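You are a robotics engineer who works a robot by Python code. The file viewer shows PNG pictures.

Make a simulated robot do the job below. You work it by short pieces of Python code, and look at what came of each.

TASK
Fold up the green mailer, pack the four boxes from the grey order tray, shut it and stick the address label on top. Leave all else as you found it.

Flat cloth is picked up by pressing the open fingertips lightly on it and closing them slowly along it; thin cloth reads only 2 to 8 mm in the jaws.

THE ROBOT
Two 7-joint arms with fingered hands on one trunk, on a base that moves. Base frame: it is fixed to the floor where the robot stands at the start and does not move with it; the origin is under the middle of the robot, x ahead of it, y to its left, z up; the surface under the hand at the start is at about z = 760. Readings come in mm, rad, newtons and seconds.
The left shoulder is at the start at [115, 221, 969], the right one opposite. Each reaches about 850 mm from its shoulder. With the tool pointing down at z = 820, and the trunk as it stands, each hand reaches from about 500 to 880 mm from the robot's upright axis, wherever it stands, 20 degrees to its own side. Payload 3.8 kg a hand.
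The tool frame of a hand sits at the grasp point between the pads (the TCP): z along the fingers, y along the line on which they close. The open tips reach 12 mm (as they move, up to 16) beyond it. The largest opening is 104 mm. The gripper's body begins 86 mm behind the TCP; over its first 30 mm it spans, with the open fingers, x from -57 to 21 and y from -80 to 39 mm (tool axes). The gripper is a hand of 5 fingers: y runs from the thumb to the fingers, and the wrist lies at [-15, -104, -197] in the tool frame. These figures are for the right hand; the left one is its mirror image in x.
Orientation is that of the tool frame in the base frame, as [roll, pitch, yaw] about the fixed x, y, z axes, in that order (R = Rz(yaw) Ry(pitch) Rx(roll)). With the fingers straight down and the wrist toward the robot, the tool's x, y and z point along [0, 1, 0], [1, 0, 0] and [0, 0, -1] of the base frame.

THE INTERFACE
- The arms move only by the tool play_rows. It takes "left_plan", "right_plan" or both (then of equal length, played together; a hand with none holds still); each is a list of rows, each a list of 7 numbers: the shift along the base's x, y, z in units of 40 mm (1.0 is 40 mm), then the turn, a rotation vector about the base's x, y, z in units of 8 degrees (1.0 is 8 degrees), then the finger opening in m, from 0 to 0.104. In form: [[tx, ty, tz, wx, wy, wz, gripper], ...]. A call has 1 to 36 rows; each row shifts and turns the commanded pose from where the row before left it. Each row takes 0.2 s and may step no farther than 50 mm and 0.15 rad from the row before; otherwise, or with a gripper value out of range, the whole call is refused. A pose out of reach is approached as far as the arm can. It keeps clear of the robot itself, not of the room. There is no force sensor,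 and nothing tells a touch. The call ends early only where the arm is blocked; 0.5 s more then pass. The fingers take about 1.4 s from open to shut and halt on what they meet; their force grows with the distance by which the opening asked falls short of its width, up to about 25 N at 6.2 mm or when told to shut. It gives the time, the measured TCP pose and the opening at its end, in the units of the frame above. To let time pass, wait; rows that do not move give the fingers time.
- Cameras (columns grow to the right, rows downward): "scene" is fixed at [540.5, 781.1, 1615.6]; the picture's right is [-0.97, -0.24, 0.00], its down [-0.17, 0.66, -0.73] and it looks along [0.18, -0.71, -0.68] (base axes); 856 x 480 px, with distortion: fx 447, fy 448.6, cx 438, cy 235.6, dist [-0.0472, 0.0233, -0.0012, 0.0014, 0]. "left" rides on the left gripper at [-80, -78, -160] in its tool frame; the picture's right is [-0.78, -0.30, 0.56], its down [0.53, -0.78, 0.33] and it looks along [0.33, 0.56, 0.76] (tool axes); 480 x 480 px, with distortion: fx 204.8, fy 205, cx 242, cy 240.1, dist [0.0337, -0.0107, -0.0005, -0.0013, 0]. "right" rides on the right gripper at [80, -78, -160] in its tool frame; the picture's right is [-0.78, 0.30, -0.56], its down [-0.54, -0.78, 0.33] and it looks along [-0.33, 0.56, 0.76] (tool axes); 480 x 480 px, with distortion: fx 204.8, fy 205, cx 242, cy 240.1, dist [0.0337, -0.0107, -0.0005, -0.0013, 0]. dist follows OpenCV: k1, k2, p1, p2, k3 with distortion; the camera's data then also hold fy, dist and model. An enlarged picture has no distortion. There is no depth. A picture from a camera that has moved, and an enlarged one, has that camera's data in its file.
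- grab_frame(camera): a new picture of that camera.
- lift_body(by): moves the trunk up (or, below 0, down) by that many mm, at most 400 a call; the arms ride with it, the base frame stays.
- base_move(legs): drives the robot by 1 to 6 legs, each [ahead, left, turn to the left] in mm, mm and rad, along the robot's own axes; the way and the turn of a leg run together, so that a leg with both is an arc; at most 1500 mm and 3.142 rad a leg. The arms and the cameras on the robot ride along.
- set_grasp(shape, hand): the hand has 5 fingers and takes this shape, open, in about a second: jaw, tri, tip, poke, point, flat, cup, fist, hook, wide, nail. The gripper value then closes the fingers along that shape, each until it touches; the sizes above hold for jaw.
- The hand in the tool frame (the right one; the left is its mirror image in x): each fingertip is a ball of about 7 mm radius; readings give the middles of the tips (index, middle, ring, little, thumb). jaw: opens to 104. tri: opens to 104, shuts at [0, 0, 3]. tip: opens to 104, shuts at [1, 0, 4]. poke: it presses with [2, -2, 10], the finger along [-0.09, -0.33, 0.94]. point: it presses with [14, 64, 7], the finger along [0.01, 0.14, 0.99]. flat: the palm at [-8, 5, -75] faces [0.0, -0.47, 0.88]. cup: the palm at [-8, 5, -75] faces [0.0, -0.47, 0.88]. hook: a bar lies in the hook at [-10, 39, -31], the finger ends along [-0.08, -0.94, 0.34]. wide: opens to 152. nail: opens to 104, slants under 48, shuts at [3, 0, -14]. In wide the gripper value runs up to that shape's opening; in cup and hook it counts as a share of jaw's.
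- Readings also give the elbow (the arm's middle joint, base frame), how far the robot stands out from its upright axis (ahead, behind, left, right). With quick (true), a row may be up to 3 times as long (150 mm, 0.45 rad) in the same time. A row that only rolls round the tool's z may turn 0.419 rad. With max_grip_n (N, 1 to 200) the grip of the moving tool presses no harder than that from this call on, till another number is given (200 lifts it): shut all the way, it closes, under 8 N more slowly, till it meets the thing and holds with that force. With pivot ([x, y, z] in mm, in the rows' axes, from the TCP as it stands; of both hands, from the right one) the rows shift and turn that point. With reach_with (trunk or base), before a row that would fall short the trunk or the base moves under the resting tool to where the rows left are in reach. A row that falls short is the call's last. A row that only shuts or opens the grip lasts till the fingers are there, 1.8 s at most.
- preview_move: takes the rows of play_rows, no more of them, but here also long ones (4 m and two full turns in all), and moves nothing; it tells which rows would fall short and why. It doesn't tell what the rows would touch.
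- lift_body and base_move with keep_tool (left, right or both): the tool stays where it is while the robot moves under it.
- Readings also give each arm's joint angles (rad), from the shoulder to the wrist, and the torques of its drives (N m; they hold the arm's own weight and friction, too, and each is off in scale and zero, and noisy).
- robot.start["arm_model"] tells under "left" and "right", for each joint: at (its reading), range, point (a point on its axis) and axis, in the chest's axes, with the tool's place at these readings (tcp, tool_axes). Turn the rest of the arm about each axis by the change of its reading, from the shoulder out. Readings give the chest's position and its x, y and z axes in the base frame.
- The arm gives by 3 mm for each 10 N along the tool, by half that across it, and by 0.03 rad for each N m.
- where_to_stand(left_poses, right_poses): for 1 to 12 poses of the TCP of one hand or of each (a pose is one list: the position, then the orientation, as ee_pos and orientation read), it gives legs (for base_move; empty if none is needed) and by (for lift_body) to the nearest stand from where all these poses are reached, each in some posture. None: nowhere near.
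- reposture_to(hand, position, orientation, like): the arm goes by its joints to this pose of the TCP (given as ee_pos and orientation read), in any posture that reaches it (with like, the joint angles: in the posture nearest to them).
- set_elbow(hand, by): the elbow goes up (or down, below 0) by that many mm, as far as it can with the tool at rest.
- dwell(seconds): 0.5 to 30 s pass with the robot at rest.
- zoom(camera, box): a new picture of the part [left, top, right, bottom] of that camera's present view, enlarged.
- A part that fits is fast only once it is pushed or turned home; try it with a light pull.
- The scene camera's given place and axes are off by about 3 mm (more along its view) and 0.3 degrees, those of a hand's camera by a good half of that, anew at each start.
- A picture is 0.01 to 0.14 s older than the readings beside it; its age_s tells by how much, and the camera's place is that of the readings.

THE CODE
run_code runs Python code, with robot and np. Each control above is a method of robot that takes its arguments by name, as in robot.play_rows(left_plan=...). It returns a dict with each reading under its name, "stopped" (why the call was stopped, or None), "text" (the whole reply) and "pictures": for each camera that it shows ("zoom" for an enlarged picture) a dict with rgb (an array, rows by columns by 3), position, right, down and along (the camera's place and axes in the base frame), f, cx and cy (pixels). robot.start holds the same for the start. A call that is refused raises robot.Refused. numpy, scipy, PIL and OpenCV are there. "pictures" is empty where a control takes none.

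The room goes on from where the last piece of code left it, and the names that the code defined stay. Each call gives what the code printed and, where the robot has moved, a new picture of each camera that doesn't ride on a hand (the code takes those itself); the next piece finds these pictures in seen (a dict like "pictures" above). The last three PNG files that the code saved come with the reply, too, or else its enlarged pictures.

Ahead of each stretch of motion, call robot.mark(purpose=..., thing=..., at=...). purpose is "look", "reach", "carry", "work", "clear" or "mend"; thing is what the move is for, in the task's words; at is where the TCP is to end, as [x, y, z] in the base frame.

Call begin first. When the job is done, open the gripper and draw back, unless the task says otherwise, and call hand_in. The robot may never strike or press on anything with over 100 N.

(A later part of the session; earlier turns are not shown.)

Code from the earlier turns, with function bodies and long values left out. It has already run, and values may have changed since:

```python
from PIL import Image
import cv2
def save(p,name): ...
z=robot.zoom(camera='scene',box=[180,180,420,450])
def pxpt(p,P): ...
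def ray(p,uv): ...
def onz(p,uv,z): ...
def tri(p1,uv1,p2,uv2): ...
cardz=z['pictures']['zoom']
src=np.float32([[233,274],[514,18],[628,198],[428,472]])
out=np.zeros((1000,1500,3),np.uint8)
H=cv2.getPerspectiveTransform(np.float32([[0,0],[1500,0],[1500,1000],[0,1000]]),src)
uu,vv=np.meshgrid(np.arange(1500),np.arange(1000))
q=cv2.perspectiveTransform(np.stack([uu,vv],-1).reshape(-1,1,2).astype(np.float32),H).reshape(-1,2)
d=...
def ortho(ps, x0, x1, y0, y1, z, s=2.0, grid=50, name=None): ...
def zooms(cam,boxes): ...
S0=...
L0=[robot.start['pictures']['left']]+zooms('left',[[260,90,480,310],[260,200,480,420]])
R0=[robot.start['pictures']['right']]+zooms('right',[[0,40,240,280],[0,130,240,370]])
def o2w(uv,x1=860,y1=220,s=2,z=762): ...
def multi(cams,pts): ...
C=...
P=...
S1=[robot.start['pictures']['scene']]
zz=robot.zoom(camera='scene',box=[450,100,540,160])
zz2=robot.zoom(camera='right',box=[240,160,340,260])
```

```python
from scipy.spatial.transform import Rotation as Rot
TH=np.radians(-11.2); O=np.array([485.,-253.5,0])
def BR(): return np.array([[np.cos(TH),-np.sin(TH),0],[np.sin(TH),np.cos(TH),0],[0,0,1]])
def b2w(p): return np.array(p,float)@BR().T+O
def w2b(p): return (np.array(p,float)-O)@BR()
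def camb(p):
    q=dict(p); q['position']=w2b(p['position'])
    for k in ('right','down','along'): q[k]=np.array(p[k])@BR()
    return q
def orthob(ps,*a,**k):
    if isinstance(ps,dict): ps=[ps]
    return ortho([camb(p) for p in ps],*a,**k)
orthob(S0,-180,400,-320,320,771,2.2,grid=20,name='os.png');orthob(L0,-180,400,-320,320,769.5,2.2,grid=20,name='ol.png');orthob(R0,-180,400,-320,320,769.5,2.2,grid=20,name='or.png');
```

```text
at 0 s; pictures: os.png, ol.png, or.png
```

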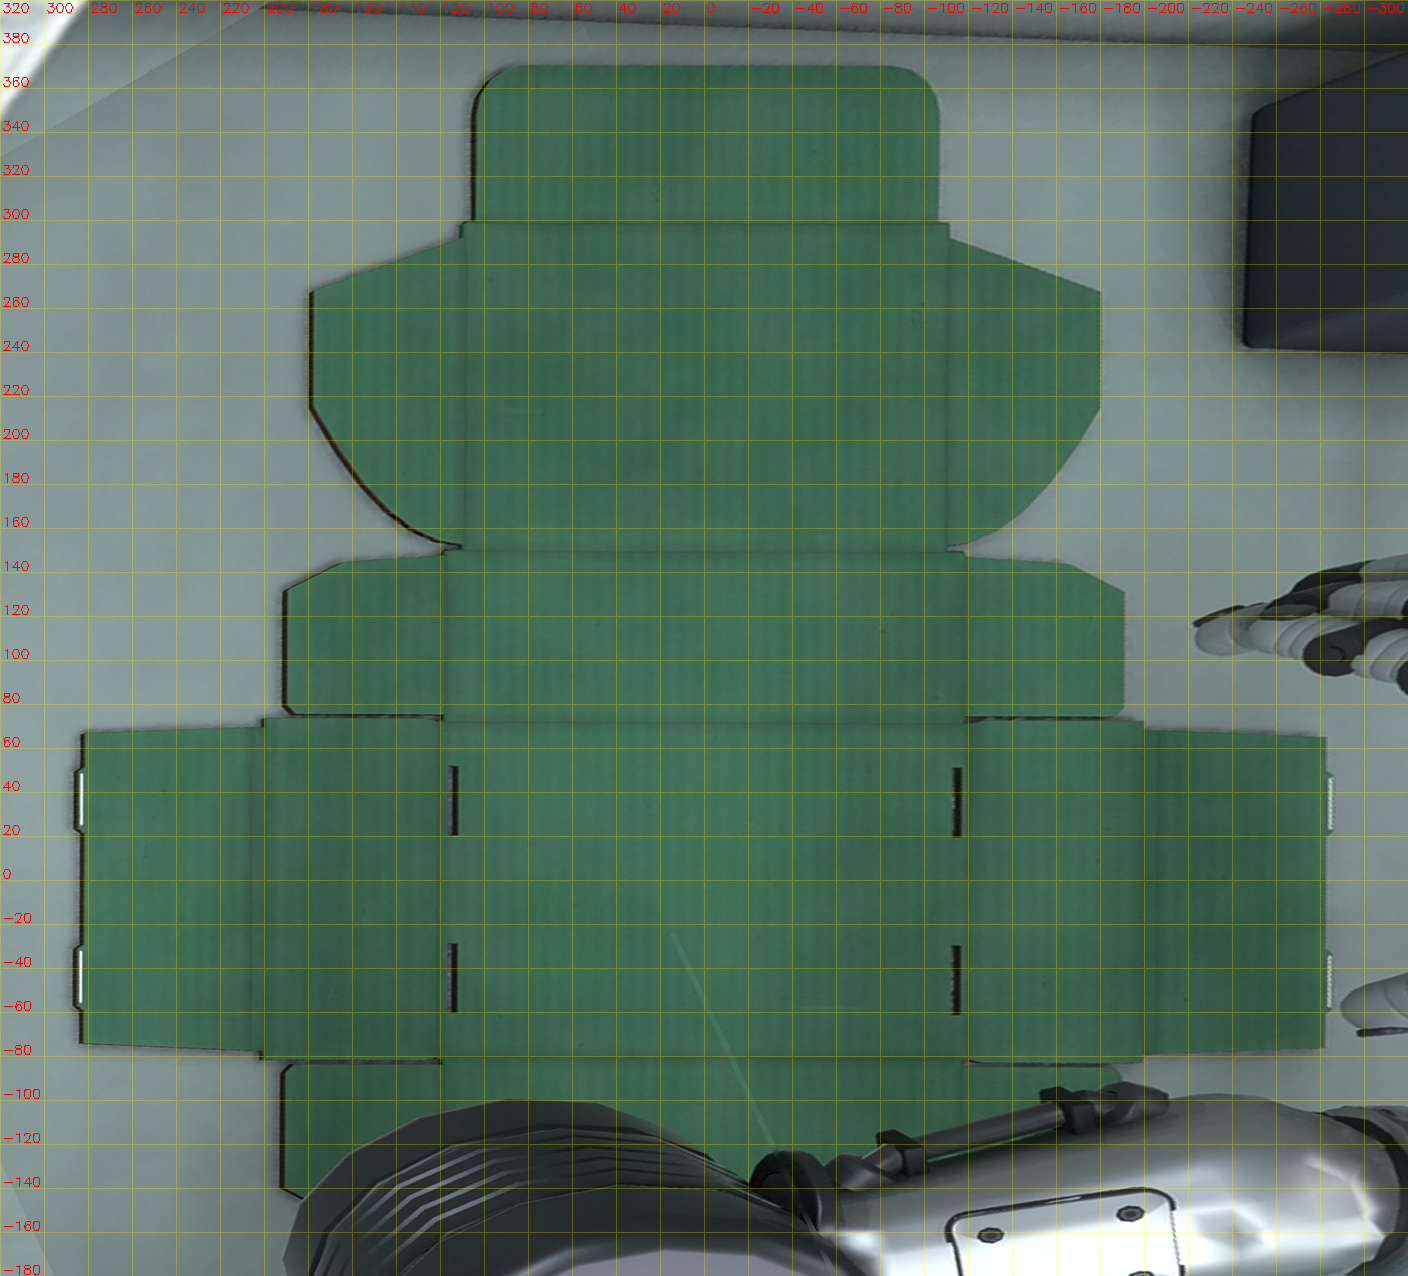

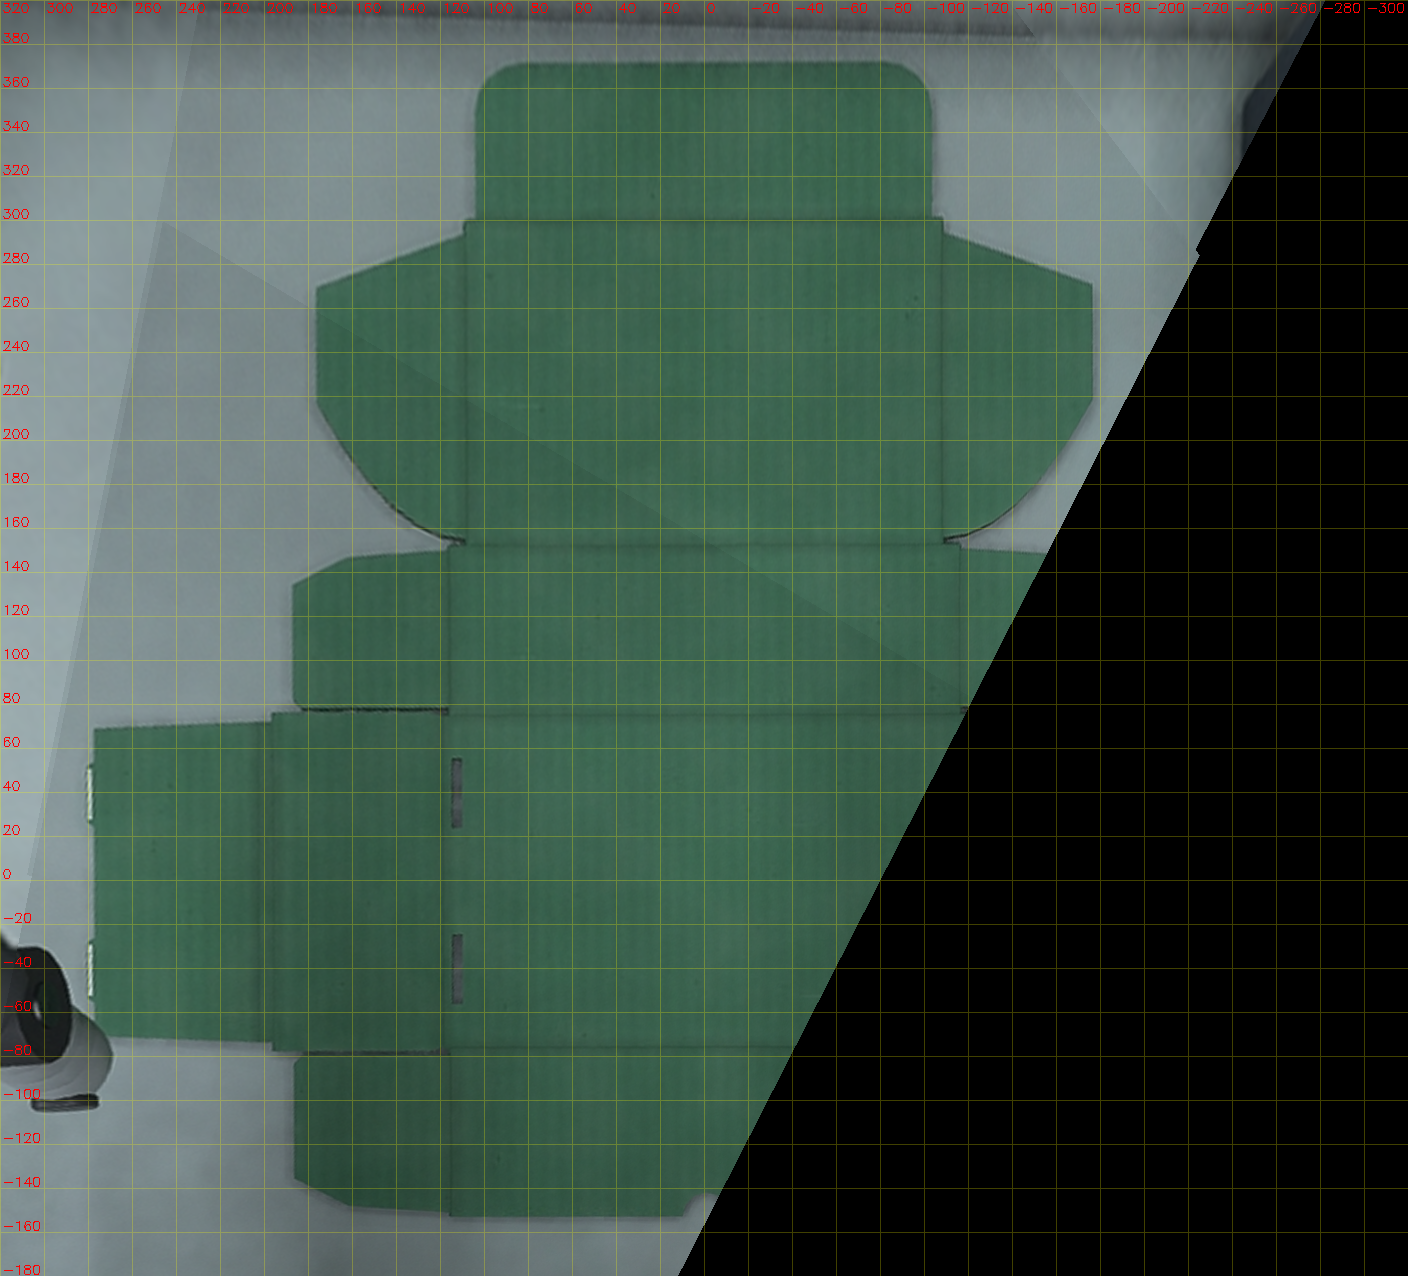

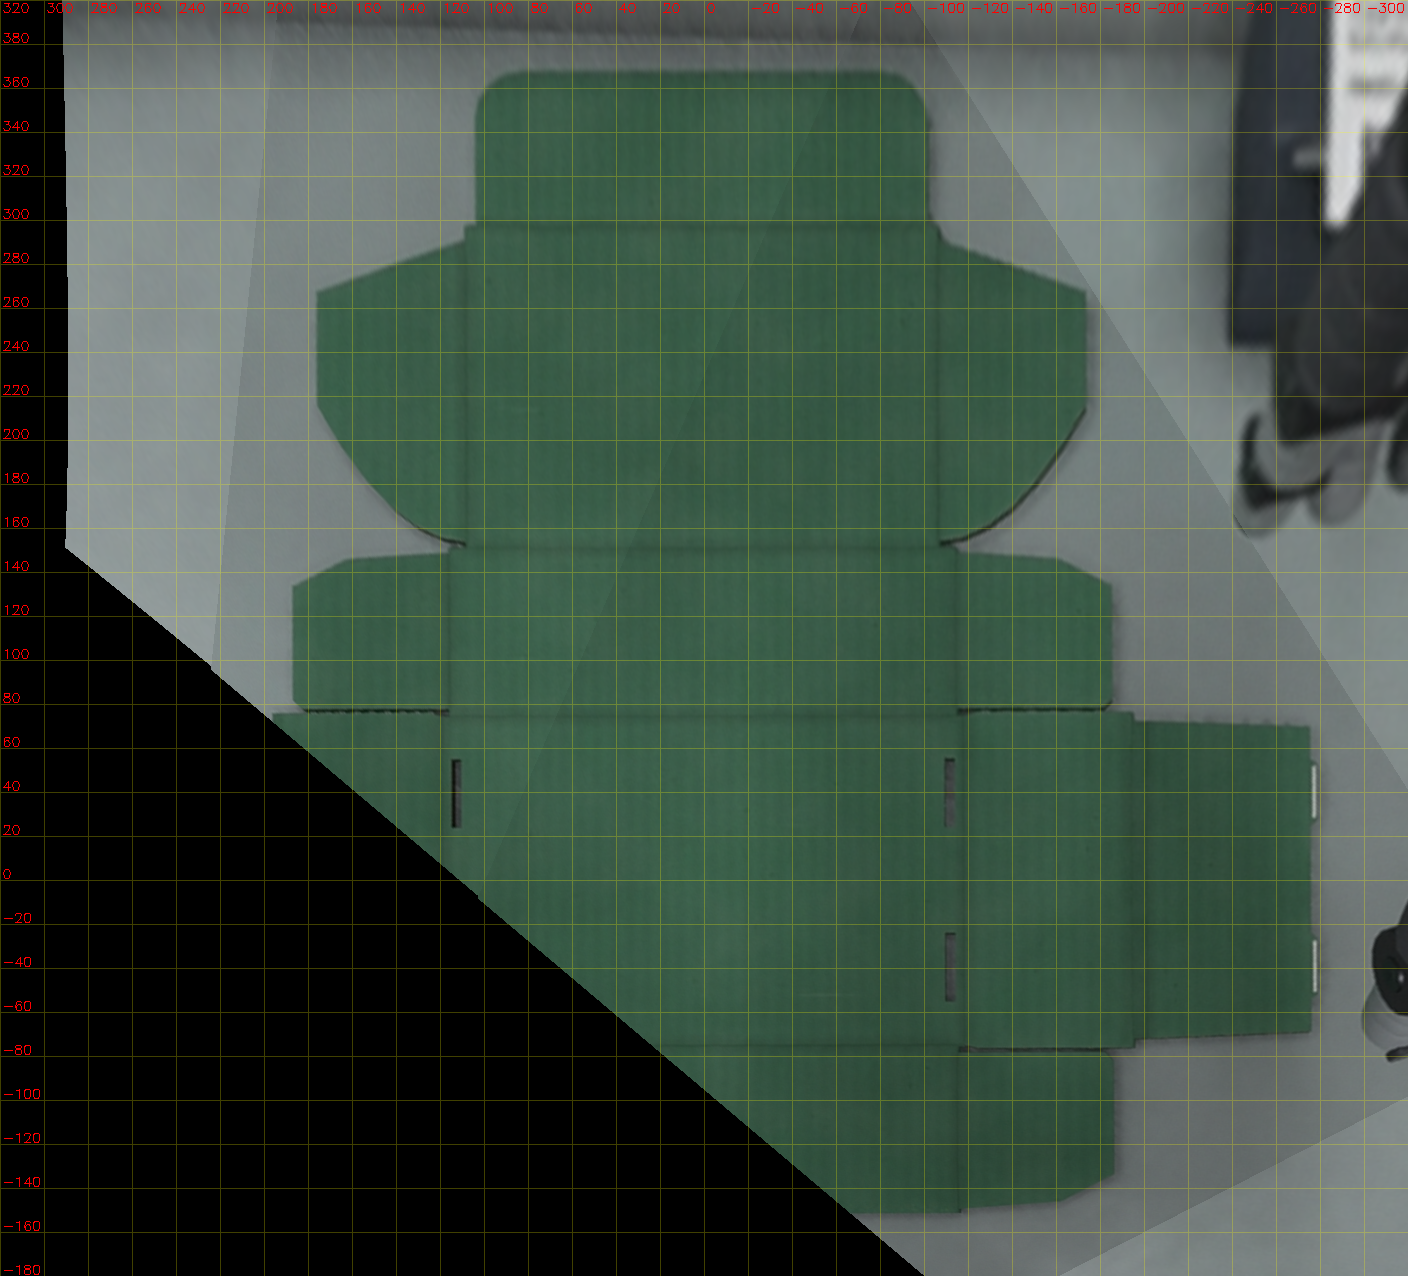

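```python
def zat(cam,P,half,ref=None):
    p=ref if ref is not None else robot.grab_frame(camera=cam)['pictures'][cam]
    u,v=pxpt(p,P)[0]; Hh,W=p['rgb'].shape[:2]
    hx=half*W/Hh
    u=min(max(u,hx),W-hx); v=min(max(v,half),Hh-half)
    return robot.zoom(camera=cam,box=[int(u-hx),int(v-half),int(u+hx),int(v+half)])['pictures']['zoom']
a=zat('scene',b2w([0,230,770]),36); save(a,'a.png')
b=zat('scene',b2w([250,120,770]),40); save(b,'b.png')
c=zat('scene',b2w([0,-230,770]),36); save(c,'c.png')
def ob2w(uv,z): return b2w([400-uv[1]/2.2,320-uv[0]/2.2,z])
for k,(s,l,r) in {'Lin_b':((84,733),(95,729),None),'Lout_b':((264,718),(272,713),(273,713)),'Lout_f':((262,1060),(273,1051),None),'Lear_b':((286,591),(293,586),(293,586)),'Lear_f':((283,1188),(295,1179),None),
  'Rin_b':((1327,738),None,(1310,727)),'Rin_f':((1325,1048),None,(1311,1032)),'Rout_b':((1143,721),None,(1134,712)),'Rear_b':((1125,592),None,(1112,586)),
  'slotLb':((455,766),(457,759),(457,760)),'slotLf':((454,1012),(457,1003),None),'slotRb':((957,768),None,(950,758)),'slotRf':((956,1015),None,(951,1001)),
  'Lflap':((313,292),(317,288),(317,292)),'Rflap':((1101,292),(1092,284),(1086,292)),'lidL':((463,223),(466,219),(465,226)),'lidR':((949,224),(943,217),(940,227))}.items():
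    cams=[];pts=[]
    for cam,uv,zz_ in ((S0[0],s,771),(L0[0],l,769.5),(R0[0],r,769.5)):
        if uv is not None: cams.append(cam); pts.append(ob2w(uv,zz_))
    X,e=multi(cams,pts); print(k,w2b(X).round(1),e)
```

```text
Lin_b [ 68.7 278.  766.9] [0.8, 0.8]
Lout_b [ 75.7 196.8 768.4] [1.4, 0.6, 0.8]
Lout_f [-79.6 196.7 766.6] [1.9, 1.9]
Lear_b [133.3 187.1 768.9] [1.2, 0.6, 0.6]
Lear_f [-138.1  186.8  766. ] [1.8, 1.8]
Rin_b [  63.3 -272.   778.7] [0.7, 0.7]
Rin_f [ -73.8 -272.5  778.1] [3.1, 3.1]
Rout_b [  72.1 -194.6  775. ] [0.9, 0.9]
Rear_b [ 129.4 -185.   775.3] [0.1, 0.1]
slotLb [ 53.6 111.9 770.3] [1.6, 1.1, 0.6]
slotLf [-57.9 112.2 769.7] [2.0, 2.0]
slotRb [  51.6 -112.2  773.8] [1.4, 1.4]
slotRf [ -58.7 -112.6  773.2] [2.9, 2.9]
Lflap [268.2 176.1 769.4] [0.2, 0.8, 0.6]
Rflap [ 265.  -173.7  774.5] [1.1, 1.6, 2.3]
lidL [298.9 108.5 769.8] [0.3, 1.1, 1.4]
lidR [ 296.7 -107.6  772.5] [1.1, 1.6, 2.3]
at 0 s; pictures: a.png, b.png, c.png
```

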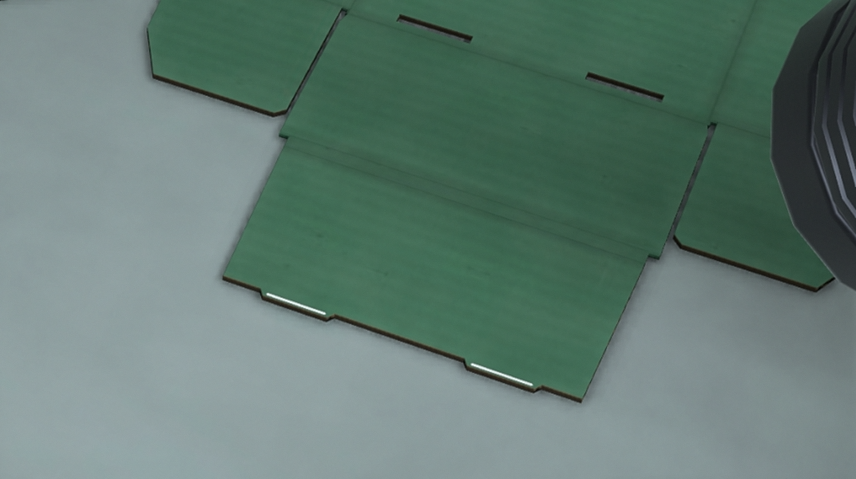

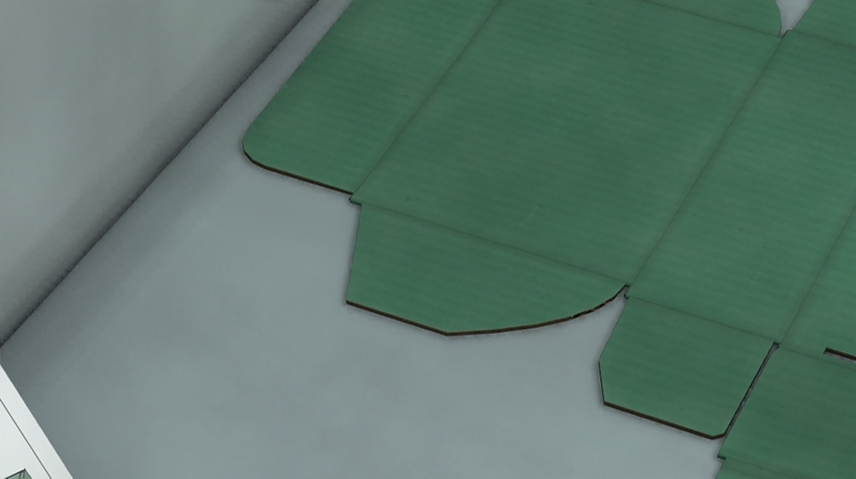

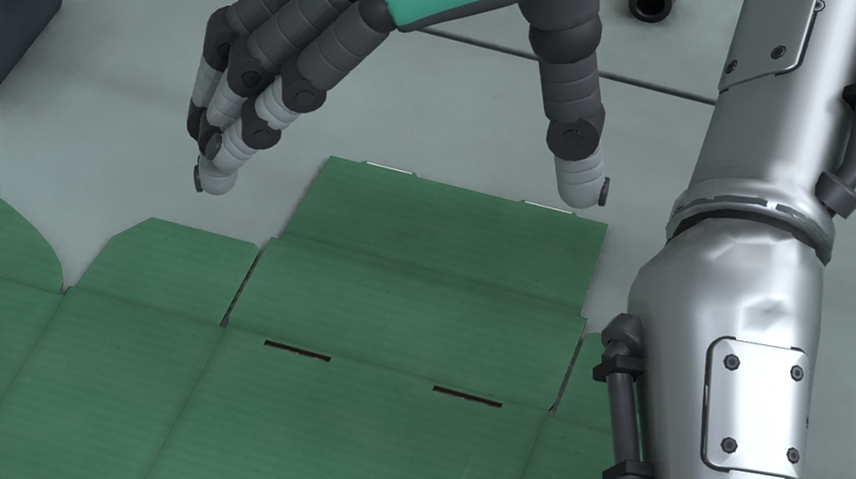

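```python
from scipy.optimize import least_squares
AM=robot.start['arm_model']
ST=dict(robot.start)
def rotm(ax,a): 
    ax=np.array(ax,float); return Rot.from_rotvec(ax/np.linalg.norm(ax)*a).as_matrix()
def fk(hand,q,chest=None,pts=False):
    m=AM[hand]; R=np.eye(3); t=np.zeros(3); P=[]
    for i in range(7):
        p=np.array(m['point'][i]); P.append(R@p+t)
        Ri=rotm(m['axis'][i],q[i]-m['at'][i]); t=R@(p-Ri@p)+t; R=R@Ri
    pos=R@np.array(m['tcp'])+t; Rt=R@np.array(m['tool_axes']).T
    if chest is None: chest=(np.array(ST['chest position']),np.array(ST['chest axes']).T)
    c,Rc=chest
    if pts: return c+Rc@pos,Rc@Rt,[c+Rc@p for p in P]
    return c+Rc@pos,Rc@Rt
for h in ('left','right'):
    p,R,P=fk(h,ST[h+'_joint angles'],pts=True); print(p.round(1),ST[h+'_ee_pos'],Rot.from_matrix(R).as_euler('xyz').round(3),np.round(P,0))
# bundle fit with a flat blank
obs={'Lin_b':((84,733),(95,729),None),'Lout_b':((264,718),(272,713),(273,713)),'Lout_f':((262,1060),(273,1051),None),'Lear_b':((286,591),(293,586),(293,586)),'Lear_f':((283,1188),(295,1179),None),
  'Rin_b':((1327,738),None,(1310,727)),'Rin_f':((1325,1048),None,(1311,1032)),'Rout_b':((1143,721),None,(1134,712)),'Rear_b':((1125,592),None,(1112,586)),
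  'slotLb':((455,766),(457,759),(457,760)),'slotLf':((454,1012),(457,1003),None),'slotRb':((957,768),None,(950,758)),'slotRf':((956,1015),None,(951,1001)),
  'Lflap':((313,292),(317,288),(317,292)),'Rflap':((1101,292),(1092,284),(1086,292)),'lidL':((463,223),(466,219),(465,226)),'lidR':((949,224),(943,217),(940,227))}
cams=[S0[0],L0[0],R0[0]]; zs_=[771,769.5,769.5]; keys=list(obs)
PX={(k,i):pxpt(cams[i],ob2w(obs[k][i],zs_[i]))[0] for k in keys for i in range(3) if obs[k][i] is not None}
def adj(p,d):
    q=dict(p); R=Rot.from_rotvec(np.radians(d[3:6])).as_matrix(); q['position']=np.array(p['position'])+d[:3]
    for k in ('right','down','along'): q[k]=R@np.array(p[k])
    return q
def res(x):
    z=x[18]; r=[]
    cs=[adj(cams[i],x[6*i:6*i+6]) for i in range(3)]
    for j,k in enumerate(keys):
        X=np.array([x[19+2*j],x[20+2*j],z])
        for i in range(3):
            if (k,i) in PX: r+=list((pxpt(cs[i],X)[0]-PX[(k,i)])/0.3)
    for i,(a,b) in enumerate([(3,0.3),(1.7,0.2),(1.7,0.2)]): r+=list(x[6*i:6*i+3]/a)+list(x[6*i+3:6*i+6]/b)
    return np.array(r)
x0=np.concatenate([np.zeros(18),[769.5]]+[ob2w([o for o in obs[k] if o][0],770)[:2] for k in keys])
s=least_squares(res,x0); print(s.x[:19].round(2),np.sqrt(np.mean(s.fun**2)),'sd z',np.sqrt(np.linalg.inv(s.jac.T@s.jac)[18,18]))
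for j,k in enumerate(keys): print(k,w2b([s.x[19+2*j],s.x[20+2*j],0])[:2].round(1))
CAL=s.x[:18].reshape(3,6)
sc=adj(S0[0],CAL[0])
for nm,uv,zz_ in [('shelf leg',(655,195),0),('table edge1',(560,480),766),('table edge2',(612,310),766),('table edge3',(660,165),766),('keg',(560,115),766),('hose',(652,136),770)]: print(nm,w2b(onz(sc,uv,zz_)).round(0))
print(w2b([0,0,0]))
```

```text
[ 475.8  -66.8 1059.1] [490.5, -93.5, 1055.6] [3.117 0.016 1.58 ] [[ 115.  152.  969.]
 [ 115.  221.  969.]
 [ 196.  232.  999.]
 [ 384.  232. 1085.]
 [ 397.  144. 1146.]
 [ 366.  -50. 1254.]
 [ 400.  -50. 1210.]]
[ 385.8 -442.5  961.2] [399.6, -464.6, 950.1] [3.137 0.027 1.568] [[ 115. -152.  969.]
 [ 116. -221.  969.]
 [  61. -281. 1003.]
 [ -42. -433. 1097.]
 [  60. -455. 1128.]
 [ 280. -452. 1158.]
 [ 314. -453. 1115.]]
[-2.4000e-01 -7.1000e-01  1.2000e-01  2.9000e-01 -6.0000e-02  3.4000e-01
  1.3400e+00  1.0400e+00 -7.4000e-01  2.1000e-01 -1.0000e-02 -6.0000e-02
 -1.2600e+00 -8.1000e-01  7.1000e-01 -1.2000e-01 -2.0000e-02 -5.0000e-02
  7.6316e+02] 0.3838245365970543 sd z 1.951588316432154
Lin_b [ 72.1 282.8]
Lout_b [ 79.4 200.8]
Lout_f [-76.6 200.8]
Lear_b [137.9 191.3]
Lear_f [-135.5  190.7]
Rin_b [  72.8 -280. ]
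Rin_f [ -68.7 -280.2]
Rout_b [  80. -198.]
Rear_b [ 138.5 -188.1]
slotLb [ 57.6 115.6]
slotLf [-54.5 115.6]
slotRb [  58.4 -112.8]
slotRf [ -54.3 -113.2]
Lflap [274.4 180.1]
Rflap [ 275.1 -176.2]
lidL [305.7 111.8]
lidR [ 305.9 -108. ]
shelf leg [ -402. -1370.     0.]
table edge1 [-223.  689.  766.]
table edge2 [-238.  269.  766.]
table edge3 [-278. -412.  766.]
keg [ 110. -600.  766.]
hose [-232. -587.  770.]
[-525.00165838  154.46847154    0.        ]
at 0 s; pictures: none, as the robot has not moved
```

```python
def upd(r,show=True):
    global ST
    for k,v in r.items():
        if k not in ('pictures','text'): ST[k]=v
    if show:
        print('t',r.get('time_s'),'stopped',r.get('stopped'))
        for h in ('left','right'):
            print(' ',h,w2b(ST[h+'_ee_pos']).round(1),'w',ST[h+'_width'],ST[h+'_shape'],'q',np.round(ST[h+'_joint angles'],2))
    return r
def Rof(h): return Rot.from_euler('xyz',ST[h+'_orientation']).as_matrix()
HC={}
for i,h in ((1,'left'),(2,'right')):
    R=Rot.from_euler('xyz',robot.start[h+'_orientation']).as_matrix(); HC[h]=np.concatenate([R.T@CAL[i,:3],R.T@CAL[i,3:]])
robot.mark(purpose='reach',thing='green mailer',at=[490,-94,1056])
r=upd(robot.base_move(legs=[[-25,-155,-0.1945]],keep_tool='both')); print(r['text'][:300]); print(r['robot x, y, heading'])
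r=upd(robot.lift_body(by=190,keep_tool='both')); print(r['text'])
for h in ('left','right'):
    p,R,P=fk(h,ST[h+'_joint angles'],pts=True); print(p.round(1),ST[h+'_ee_pos'],Rot.from_matrix(R).as_euler('xyz').round(3),np.round(P,0))
```

```text
t 4.3 stopped None
  left [  -6.   194.  1054.1] w 103.8 jaw q [ 2.28  0.87 -1.03  1.98  1.42 -2.01  1.18]
  right [  -7.1 -190.5  947.1] w 103.5 jaw q [ 0.55  2.37  0.28  2.26  2.07 -0.85  0.64]
time_s: 4.3
left_ee_pos: [516.8, -62.0, 1054.1]
left_orientation: [3.131, -0.01, 1.619]
left_width: 103.8
left_shape: jaw
left_fingertips: [[-5.8, 58.4, 2.9], [10.8, 59.3, 5.1], [28.1, 60.1, -1.0], [43.1, 57.3, -19.4], [0.2, -59.4, 2.0]]
left_joint angles: [2.279, 0.871, -1.031, 1.984, 1.421, -2.011
[-13.9, -144.4, -0.153]
t 7.9 stopped None
  left [  -6.8  193.  1053.9] w 103.8 jaw q [ 1.73  1.03 -1.46  2.14  1.04 -1.51  1.31]
  right [  -5.4 -192.3  946.4] w 103.6 jaw q [-0.47  2.48  0.26  2.19  1.04 -0.47  1.46]
time_s: 7.9
left_ee_pos: [515.8, -62.9, 1053.9]
left_orientation: [3.128, -0.017, 1.625]
left_width: 103.8
left_shape: jaw
left_fingertips: [[-5.8, 58.4, 2.9], [10.8, 59.3, 5.1], [28.1, 60.1, -1.0], [43.1, 57.3, -19.4], [0.2, -59.4, 2.0]]
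left_joint angles: [1.73, 1.03, -1.456, 2.145, 1.042, -1.51, 1.307]
left_joint torques: [12.56, -0.56, 7.74, 0.26, -0.7, 0.27, 0.02]
left_elbow: [268.4, 275.4, 1204.6]
right_ee_pos: [442.4, -441.1, 946.4]
right_orientation: [-3.128, 0.008, 1.612]
right_width: 103.6
right_shape: jaw
right_fingertips: [[5.8, 58.1, 2.9], [-11.1, 58.5, 3.9], [-27.0, 58.9, -0.1], [-42.8, 57.1, -18.9], [0.1, -59.2, 2.2]]
right_joint angles: [-0.473, 2.484, 0.265, 2.189, 1.038, -0.468, 1.464]
right_joint torques: [14.51, 2.77, 4.5, -2.99, -0.2, 0.08, -0.01]
right_elbow: [120.6, -565.5, 1370.4]
trunk travel left (down, up): [-265.0, 192.0]
robot x, y, heading: [-11.4, -138.6, -0.151]
stands out: [580.0, 364.0, 494.0, 501.0]
chest position: [4.1, -174.4, 1198.9]
chest axes: [[0.9833, -0.1426, -0.1131], [0.146, 0.989, 0.0223], [0.1087, -0.0384, 0.9933]]
[ 509.6  -44.9 1049.6] [515.8, -62.9, 1053.9] [3.118 0.01  1.618] [[  58.   -4. 1187.]
 [  69.   64. 1187.]
 [ 125.  131. 1189.]
 [ 278.  269. 1200.]
 [ 336.  179. 1217.]
 [ 400.  -33. 1244.]
 [ 434.  -32. 1201.]]
[ 434.2 -425.1  951.1] [442.4, -441.1, 946.4] [-3.136  0.035  1.603] [[ 1.200e+01 -3.050e+02  1.187e+03]
 [ 1.000e+00 -3.730e+02  1.187e+03]
 [ 3.000e+01 -4.320e+02  1.246e+03]
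 [ 1.250e+02 -5.660e+02  1.370e+03]
 [ 2.070e+02 -5.350e+02  1.306e+03]
 [ 3.310e+02 -4.360e+02  1.149e+03]
 [ 3.640e+02 -4.370e+02  1.105e+03]]
at 8 s; pictures: scene
```

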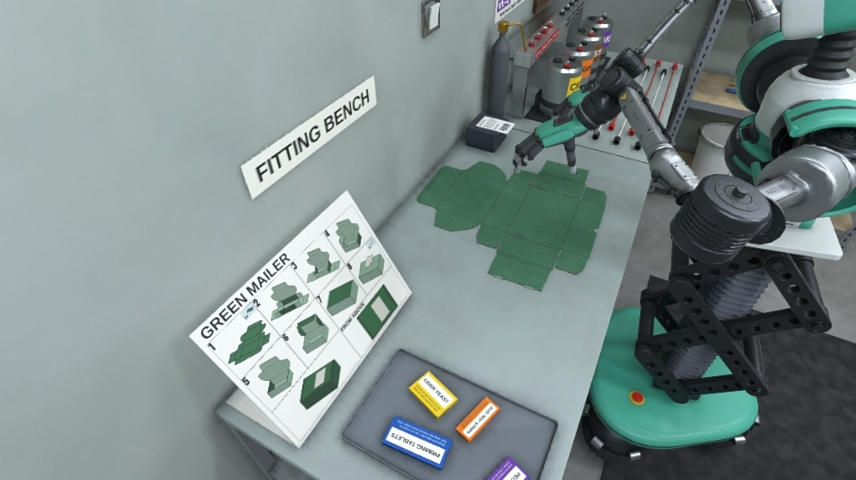

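```python
robot.mark(purpose='reach',thing='front wall of the green mailer',at=list(b2w([-170,-45,790])))
r=upd(robot.set_grasp(shape='nail',hand='right')); print(r['right_fingertips'],r['right_width'])
def calib(p,cam):
    if cam=='scene': return adj(p,CAL[0])
    R=Rof(cam); return adj(p,np.concatenate([R@HC[cam][:3],R@HC[cam][3:]]))
def grab(cam): return calib(robot.grab_frame(camera=cam)['pictures'][cam],cam)
def zm(cam,box): return calib(robot.zoom(camera=cam,box=[int(round(b)) for b in box])['pictures']['zoom'],cam)
def zat(cam,Pb,half):
    p=grab(cam); u,v=pxpt(p,b2w(Pb))[0]; Hh,W=p['rgb'].shape[:2]; hx=half*W/Hh
    u=min(max(u,hx),W-hx); v=min(max(v,half),Hh-half)
    return zm(cam,[u-hx,v-half,u+hx,v+half])
S1=[grab('scene')]+[zm('scene',b) for b in [[400,130,540,220],[480,130,620,220],[400,190,540,280],[470,220,610,310]]]
L1=[grab('left')]+[zm('left',b) for b in [[240,60,480,300],[240,200,480,440]]]
R1=[grab('right')]+[zm('right',b) for b in [[0,40,240,280],[0,130,240,370]]]
orthob(S1,-180,400,-320,320,763,2.2,grid=20,name='os.png');orthob(L1,-180,400,-320,320,763,2.2,grid=20,name='ol.png');orthob(R1,-180,400,-320,320,763,2.2,grid=20,name='or.png');
```

```text
t 8.8 stopped None
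  left [  -7.3  192.9 1054.9] w 103.8 jaw q [ 1.73  1.03 -1.46  2.14  1.04 -1.51  1.31]
  right [  -4.9 -191.8  947. ] w 97.8 nail q [-0.47  2.48  0.26  2.19  1.04 -0.47  1.46]
[[-0.4, 57.7, 2.8], [-9.4, -3.6, -43.1], [-24.7, -7.3, -52.0], [-36.1, -9.1, -55.1], [0.1, -59.2, 2.2]] 97.8
at 9 s; pictures: scene, os.png, ol.png, or.png
```

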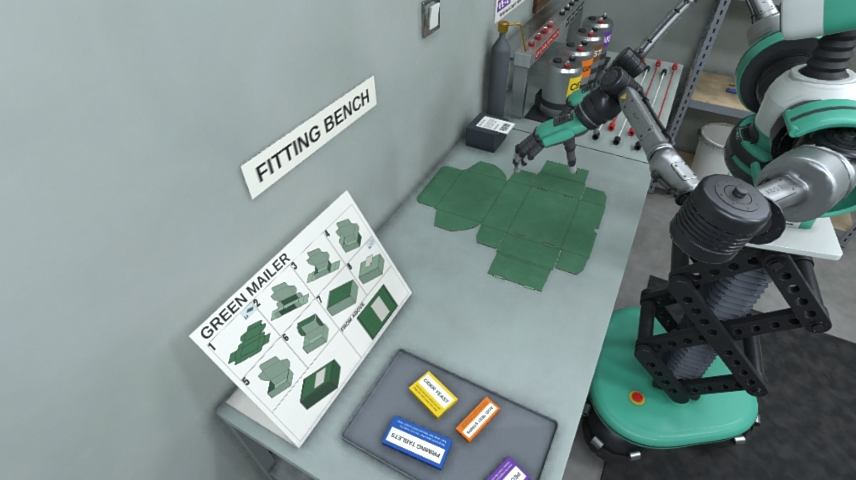

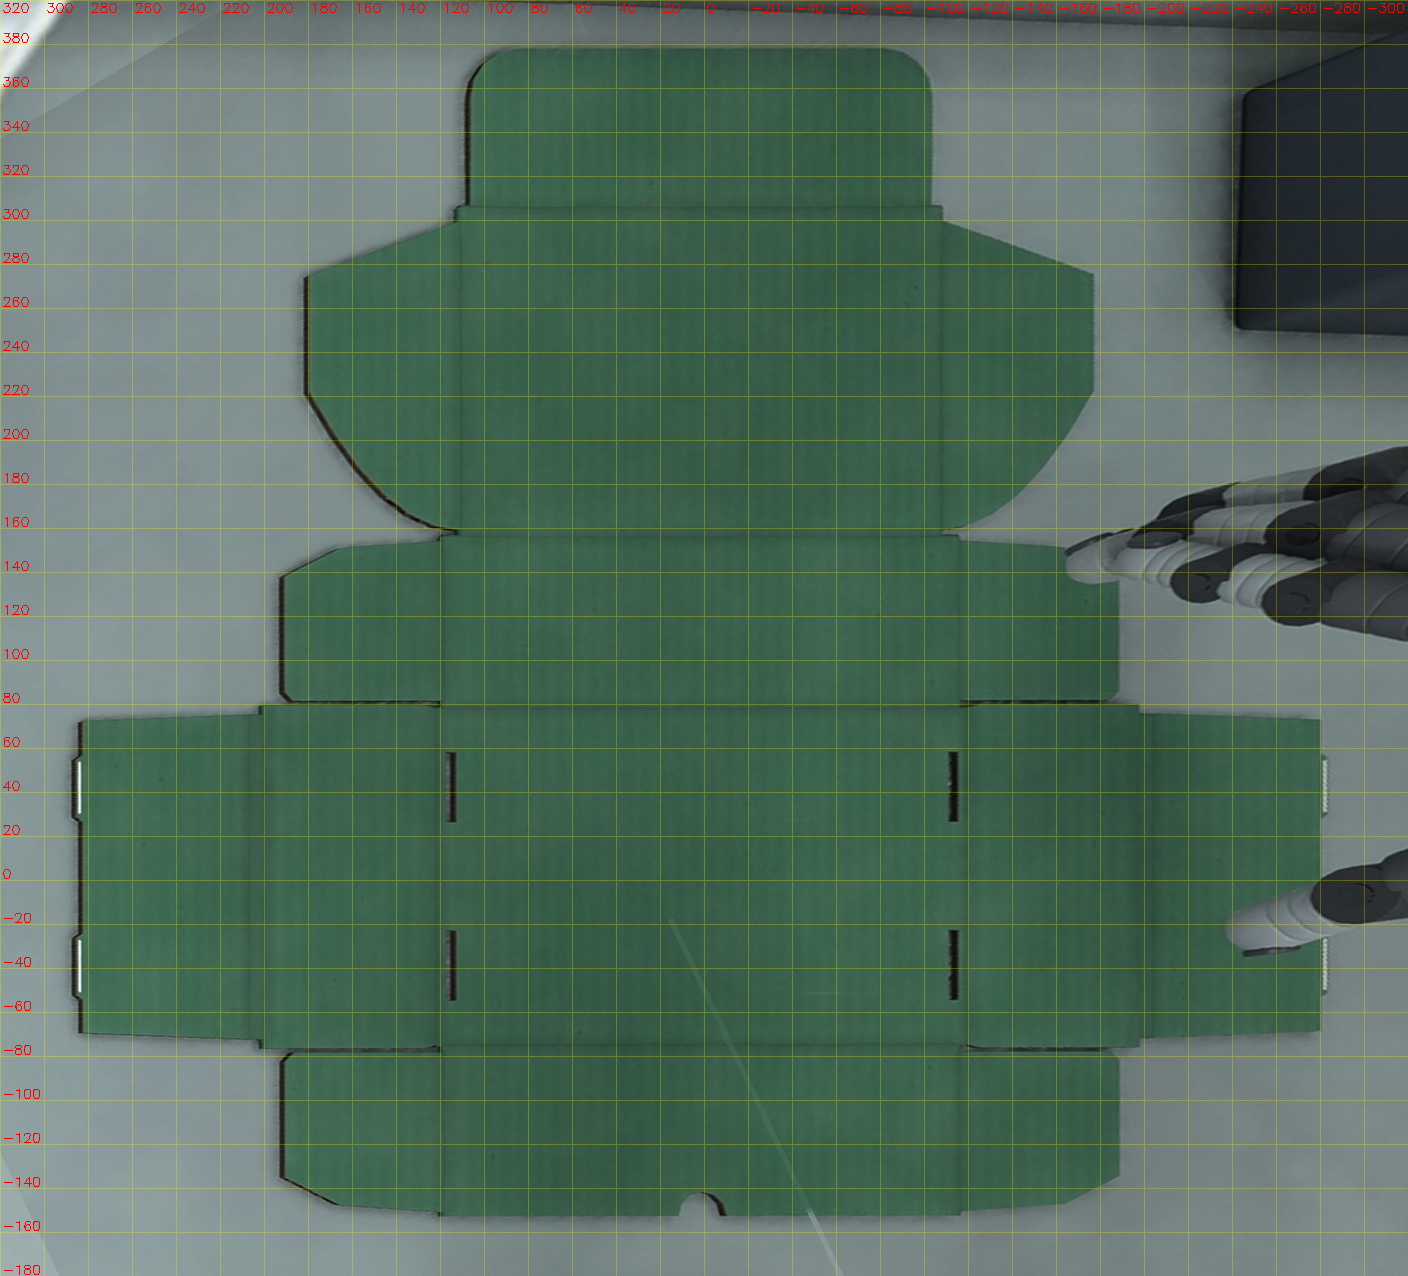

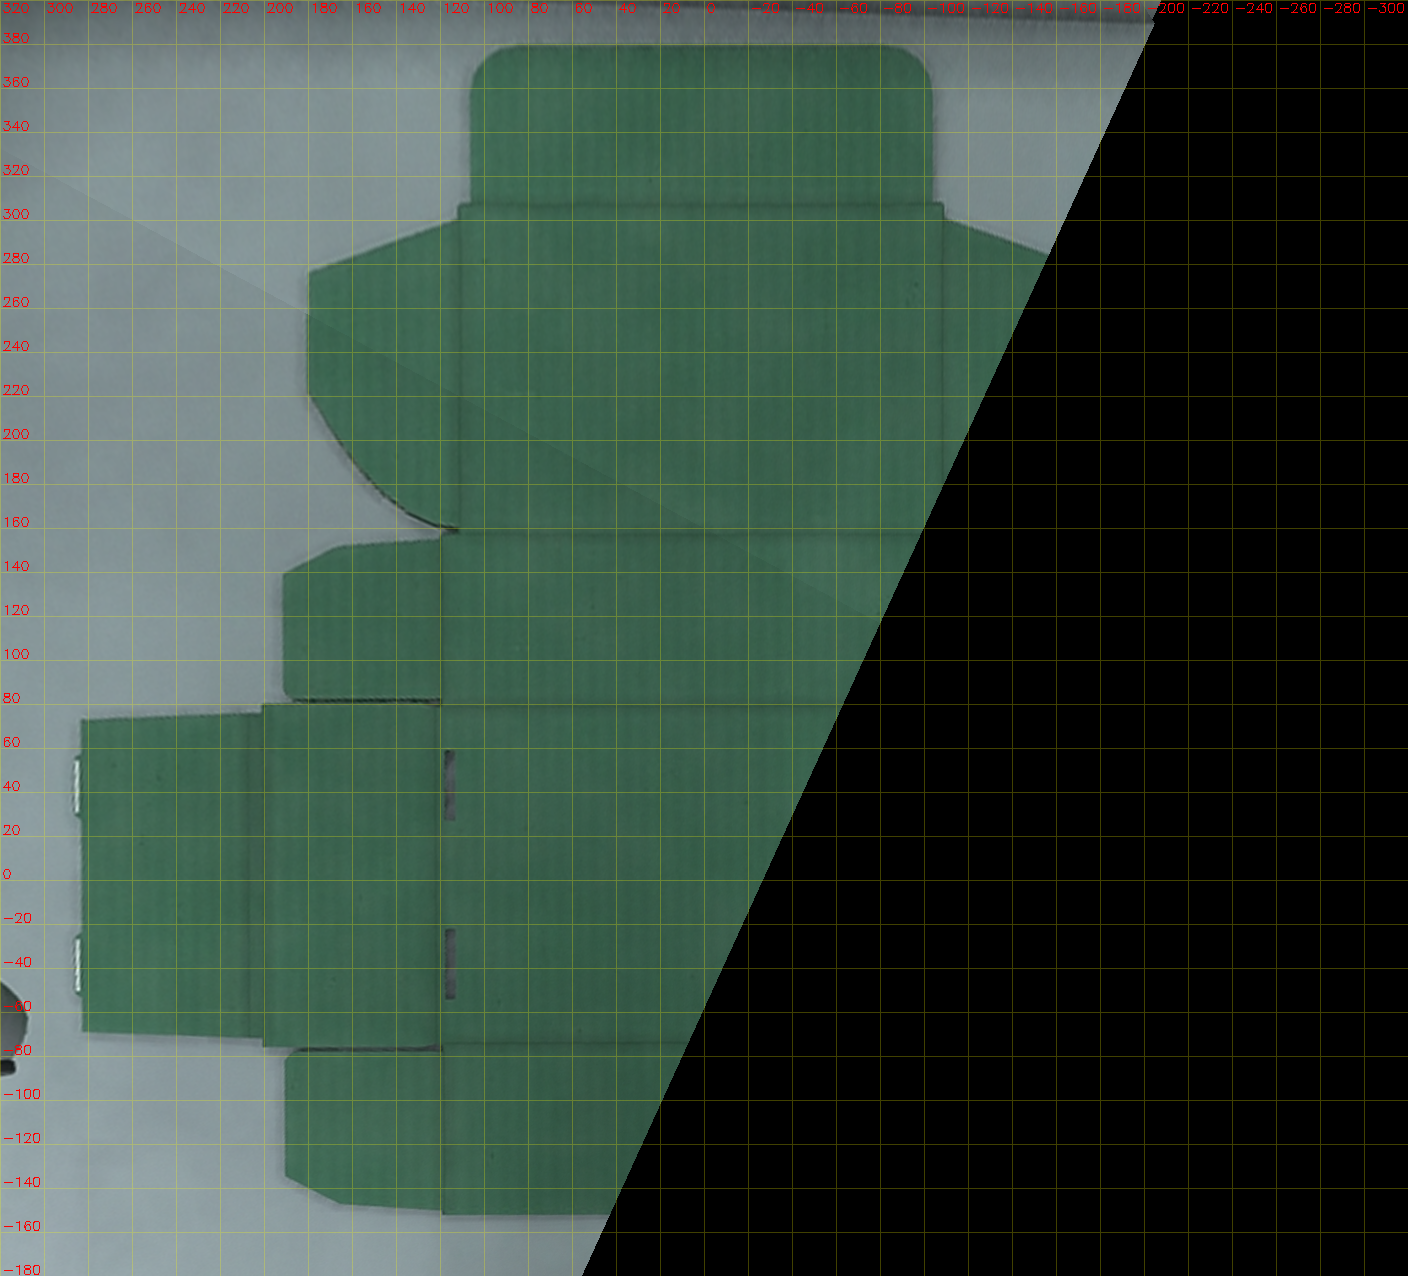

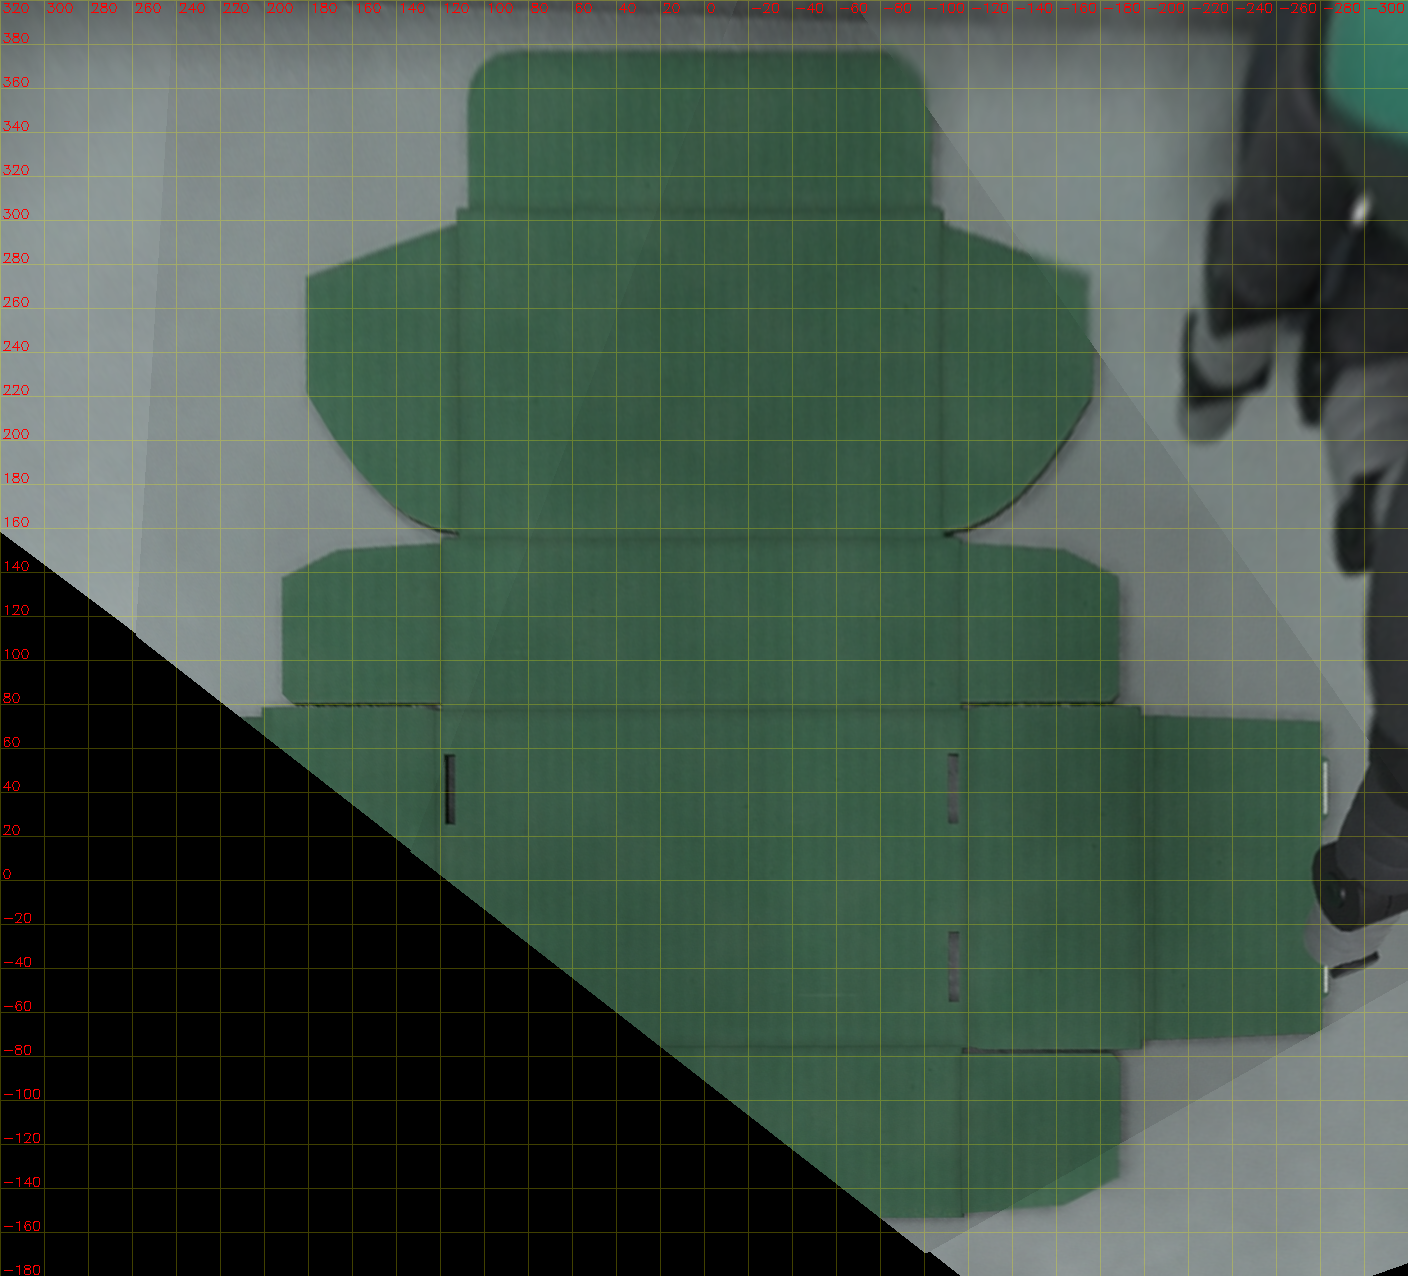

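```python
O=b2w([2,1.5,0])
ZT=760.; ZF=763.
R0_=np.array([[0,1,0],[1,0,0],[0,0,-1.]]).T
def ori(yaw=0,tilt=0,roll=0):
    # box frame: yaw about z, tilt>0 points the fingers along the heading, roll about the heading axis
    return rotm([0,0,1],np.radians(yaw))@rotm([1,0,0],np.radians(roll))@rotm([0,1,0],-np.radians(tilt))@R0_
CMD={}
def sync(h,g=None):
    CMD[h]=[np.array(ST[h+'_ee_pos'],float),Rof(h),(CMD[h][2] if h in CMD else 0.104) if g is None else g]
sync('left',0.104); sync('right',0.104)
def cur(h): return w2b(CMD[h][0]),BR().T@CMD[h][1],CMD[h][2]*1000
def meas(h): return w2b(ST[h+'_ee_pos']),BR().T@Rof(h)
def tips(h):
    p,R=meas(h); return p+np.array(ST[h+'_fingertips'])@R.T
def slerp(Ra,Rb,s): return Rot.from_rotvec(s*Rot.from_matrix(Rb@Ra.T).as_rotvec()).as_matrix()@Ra
def seg(a,b,n,ease=False):
    out=[]
    for i in range(1,n+1):
        s=i/n
        if ease: s=0.5*s+0.5*(3*s*s-2*s**3)
        out.append((np.array(a[0])*(1-s)+np.array(b[0])*s,slerp(a[1],b[1],s),a[2]*(1-s)+b[2]*s))
    return out
def nrows(a,b,v=35,w=0.12):
    return max(1,int(np.ceil(max(np.linalg.norm(np.array(a[0])-np.array(b[0]))/v,Rot.from_matrix(b[1]@a[1].T).magnitude()/w)-1e-6)))
def path(h,wps,v=35,w=0.12,start=None,smooth=0):
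    a=cur(h) if start is None else start; out=[]; a0=a
    for wp in wps:
        b=(np.array(wp[0],float),a[1] if wp[1] is None else wp[1],a[2] if wp[2] is None else wp[2])
        out+=seg(a,b,nrows(a,b,wp[3] if len(wp)>3 else v,w)); a=b
    for _ in range(smooth):
        full=[a0]+out
        out=[(0.25*full[i-1][0]+0.5*full[i][0]+0.25*full[i+1][0],slerp(full[i][1],slerp(full[i-1][1],full[i+1][1],0.5),0.5),full[i][2]) for i in range(1,len(full)-1)]+[full[-1]]
    return out
def stretch(h,P,n):
    full=[cur(h)]+P; out=[]
    for i in range(1,n+1):
        t=i*len(P)/n; k=min(int(t),len(P)-1); s=t-k; a,b=full[k],full[k+1]
        out.append((a[0]*(1-s)+b[0]*s,slerp(a[1],b[1],s),a[2]*(1-s)+b[2]*s))
    return out
def torows(h,P):
    p,R,_=CMD[h]; rows=[]
    for q,Q,g in P:
        q=b2w(q); Q=BR()@Q
        rows.append([float(x) for x in list((q-p)/40)+list(np.degrees(Rot.from_matrix(Q@R.T).as_rotvec())/8)+[round(g/1000,5)]]); p,R=q,Q
    return rows
def prep(L,R,pad=False):
    if L and R and len(L)!=len(R):
        n=max(len(L),len(R))
        if pad: L=L+[L[-1]]*(n-len(L)); R=R+[R[-1]]*(n-len(R))
        else: L=stretch('left',L,n); R=stretch('right',R,n)
    return L,R
def prev(L=None,R=None,pad=False):
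    L,R=prep(L,R,pad); kw={}
    n=len(L or R); k=int(np.ceil(n/36)); idx=list(range(n-1,-1,-k))[::-1]
    if L: kw['left_plan']=torows('left',[L[i] for i in idx])
    if R: kw['right_plan']=torows('right',[R[i] for i in idx])
    r=robot.preview_move(**kw); print('preview',n,'rows:',r['text'][:700]); return r
def play(L=None,R=None,pad=False,**kw0):
    L,R=prep(L,R,pad); n=len(L or R)
    for i in range(0,n,36):
        kw=dict(kw0)
        if L: kw['left_plan']=torows('left',L[i:i+36])
        if R: kw['right_plan']=torows('right',R[i:i+36])
        r=robot.play_rows(**kw); upd(r,show=False)
        for h,P in (('left',L),('right',R)):
            if P: q=P[i:i+36][-1]; CMD[h]=[b2w(q[0]),BR()@q[1],q[2]/1000]
        if r['stopped']: print('STOPPED',r['text'][:500]); break
    rep(); return r
def rep():
    print('t',ST['time_s'])
    for h in ('left','right'):
        p,R=meas(h); c=cur(h)
        print(' ',h,p.round(1),'err',(p-c[0]).round(1),np.degrees(Rot.from_matrix(R@c[1].T).as_rotvec()).round(1),'w',ST[h+'_width'],'q',np.round(ST[h+'_joint angles'],2),'elbow',w2b(ST[h+'_elbow']).round(0))
def mark(purpose,thing,pb): robot.mark(purpose=purpose,thing=thing,at=[float(round(x,1)) for x in b2w(pb)])
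L=path('left',[([20,70,800],ori(-70),60)])
R=path('right',[([-150,-50,810],ori(0,20),40)])
print(prev(L,R).keys())
for y,t in ((0,35),(20,30),(30,20)):
    prev(None,path('right',[([-150,-50,810],ori(y,t),40),([-150,-50,775],ori(y,t),40)]))
print(w2b(ST['chest position']))
```

```text
preview 13 rows: right hand would fall short: row 10, 11, 12, 13 (row 10: joint 1, 2 at its end (1 is at the shoulder); short by 15.0 mm and 0.017 rad; another posture of the arm reaches the last pose; with reach_with the robot looks for a place from which the rows are in reach)
left fingertips at the last pose, as now bent (base frame): [[520.0, -245.0, 796.0], [537.0, -243.0, 795.0], [554.0, -242.0, 799.0], [568.0, -236.0, 818.0], [508.0, -128.0, 797.0]]
right fingertips at the last pose, as now bent (base frame): [[377.0, -282.0, 828.0], [302.0, -276.0, 853.0], [293.0, -290.0, 859.0], [287.0, -301.0, 865.0], [269.0, -260.0, 787.0]]
dict_keys(['stopped', 'text', 'right hand would fall short', 'left fingertips at the last pose, as now bent (base frame)', 'right fingertips at the last pose, as now bent (base frame)', 'pictures'])
preview 8 rows: right hand would fall short: row 5, 6, 7, 8 (row 5: joint 1, 2 at its end (1 is at the shoulder); short by 20.0 mm and 0.052 rad; another posture of the arm reaches the last pose; with reach_with the robot looks for a place from which the rows are in reach)
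right fingertips at the last pose, as now bent (base frame): [[371.0, -281.0, 806.0], [292.0, -274.0, 810.0], [282.0, -288.0, 815.0], [275.0, -299.0, 820.0], [277.0, -261.0, 738.0]]
preview 8 rows: right hand would fall short: row 6, 7, 8 (row 6: joint 1, 2 at its end (1 is at the shoulder); short by 25.0 mm and 0.052 rad; another posture of the arm reaches the last pose; with reach_with the robot looks for a place from which the rows are in reach)
right fingertips at the last pose, as now bent (base frame): [[374.0, -264.0, 801.0], [298.0, -284.0, 813.0], [294.0, -301.0, 818.0], [291.0, -313.0, 824.0], [273.0, -278.0, 742.0]]
preview 8 rows: right hand would fall short: row 7, 8 (row 7: joint 1, 2 at its end (1 is at the shoulder); short by 29.0 mm and 0.052 rad; another posture of the arm reaches the last pose; with reach_with the robot looks for a place from which the rows are in reach)
right fingertips at the last pose, as now bent (base frame): [[376.0, -254.0, 792.0], [307.0, -286.0, 817.0], [307.0, -303.0, 823.0], [308.0, -315.0, 830.0], [271.0, -289.0, 752.0]]
[-489.30146242  -17.35259358 1198.9       ]
at 11 s; pictures: scene
```

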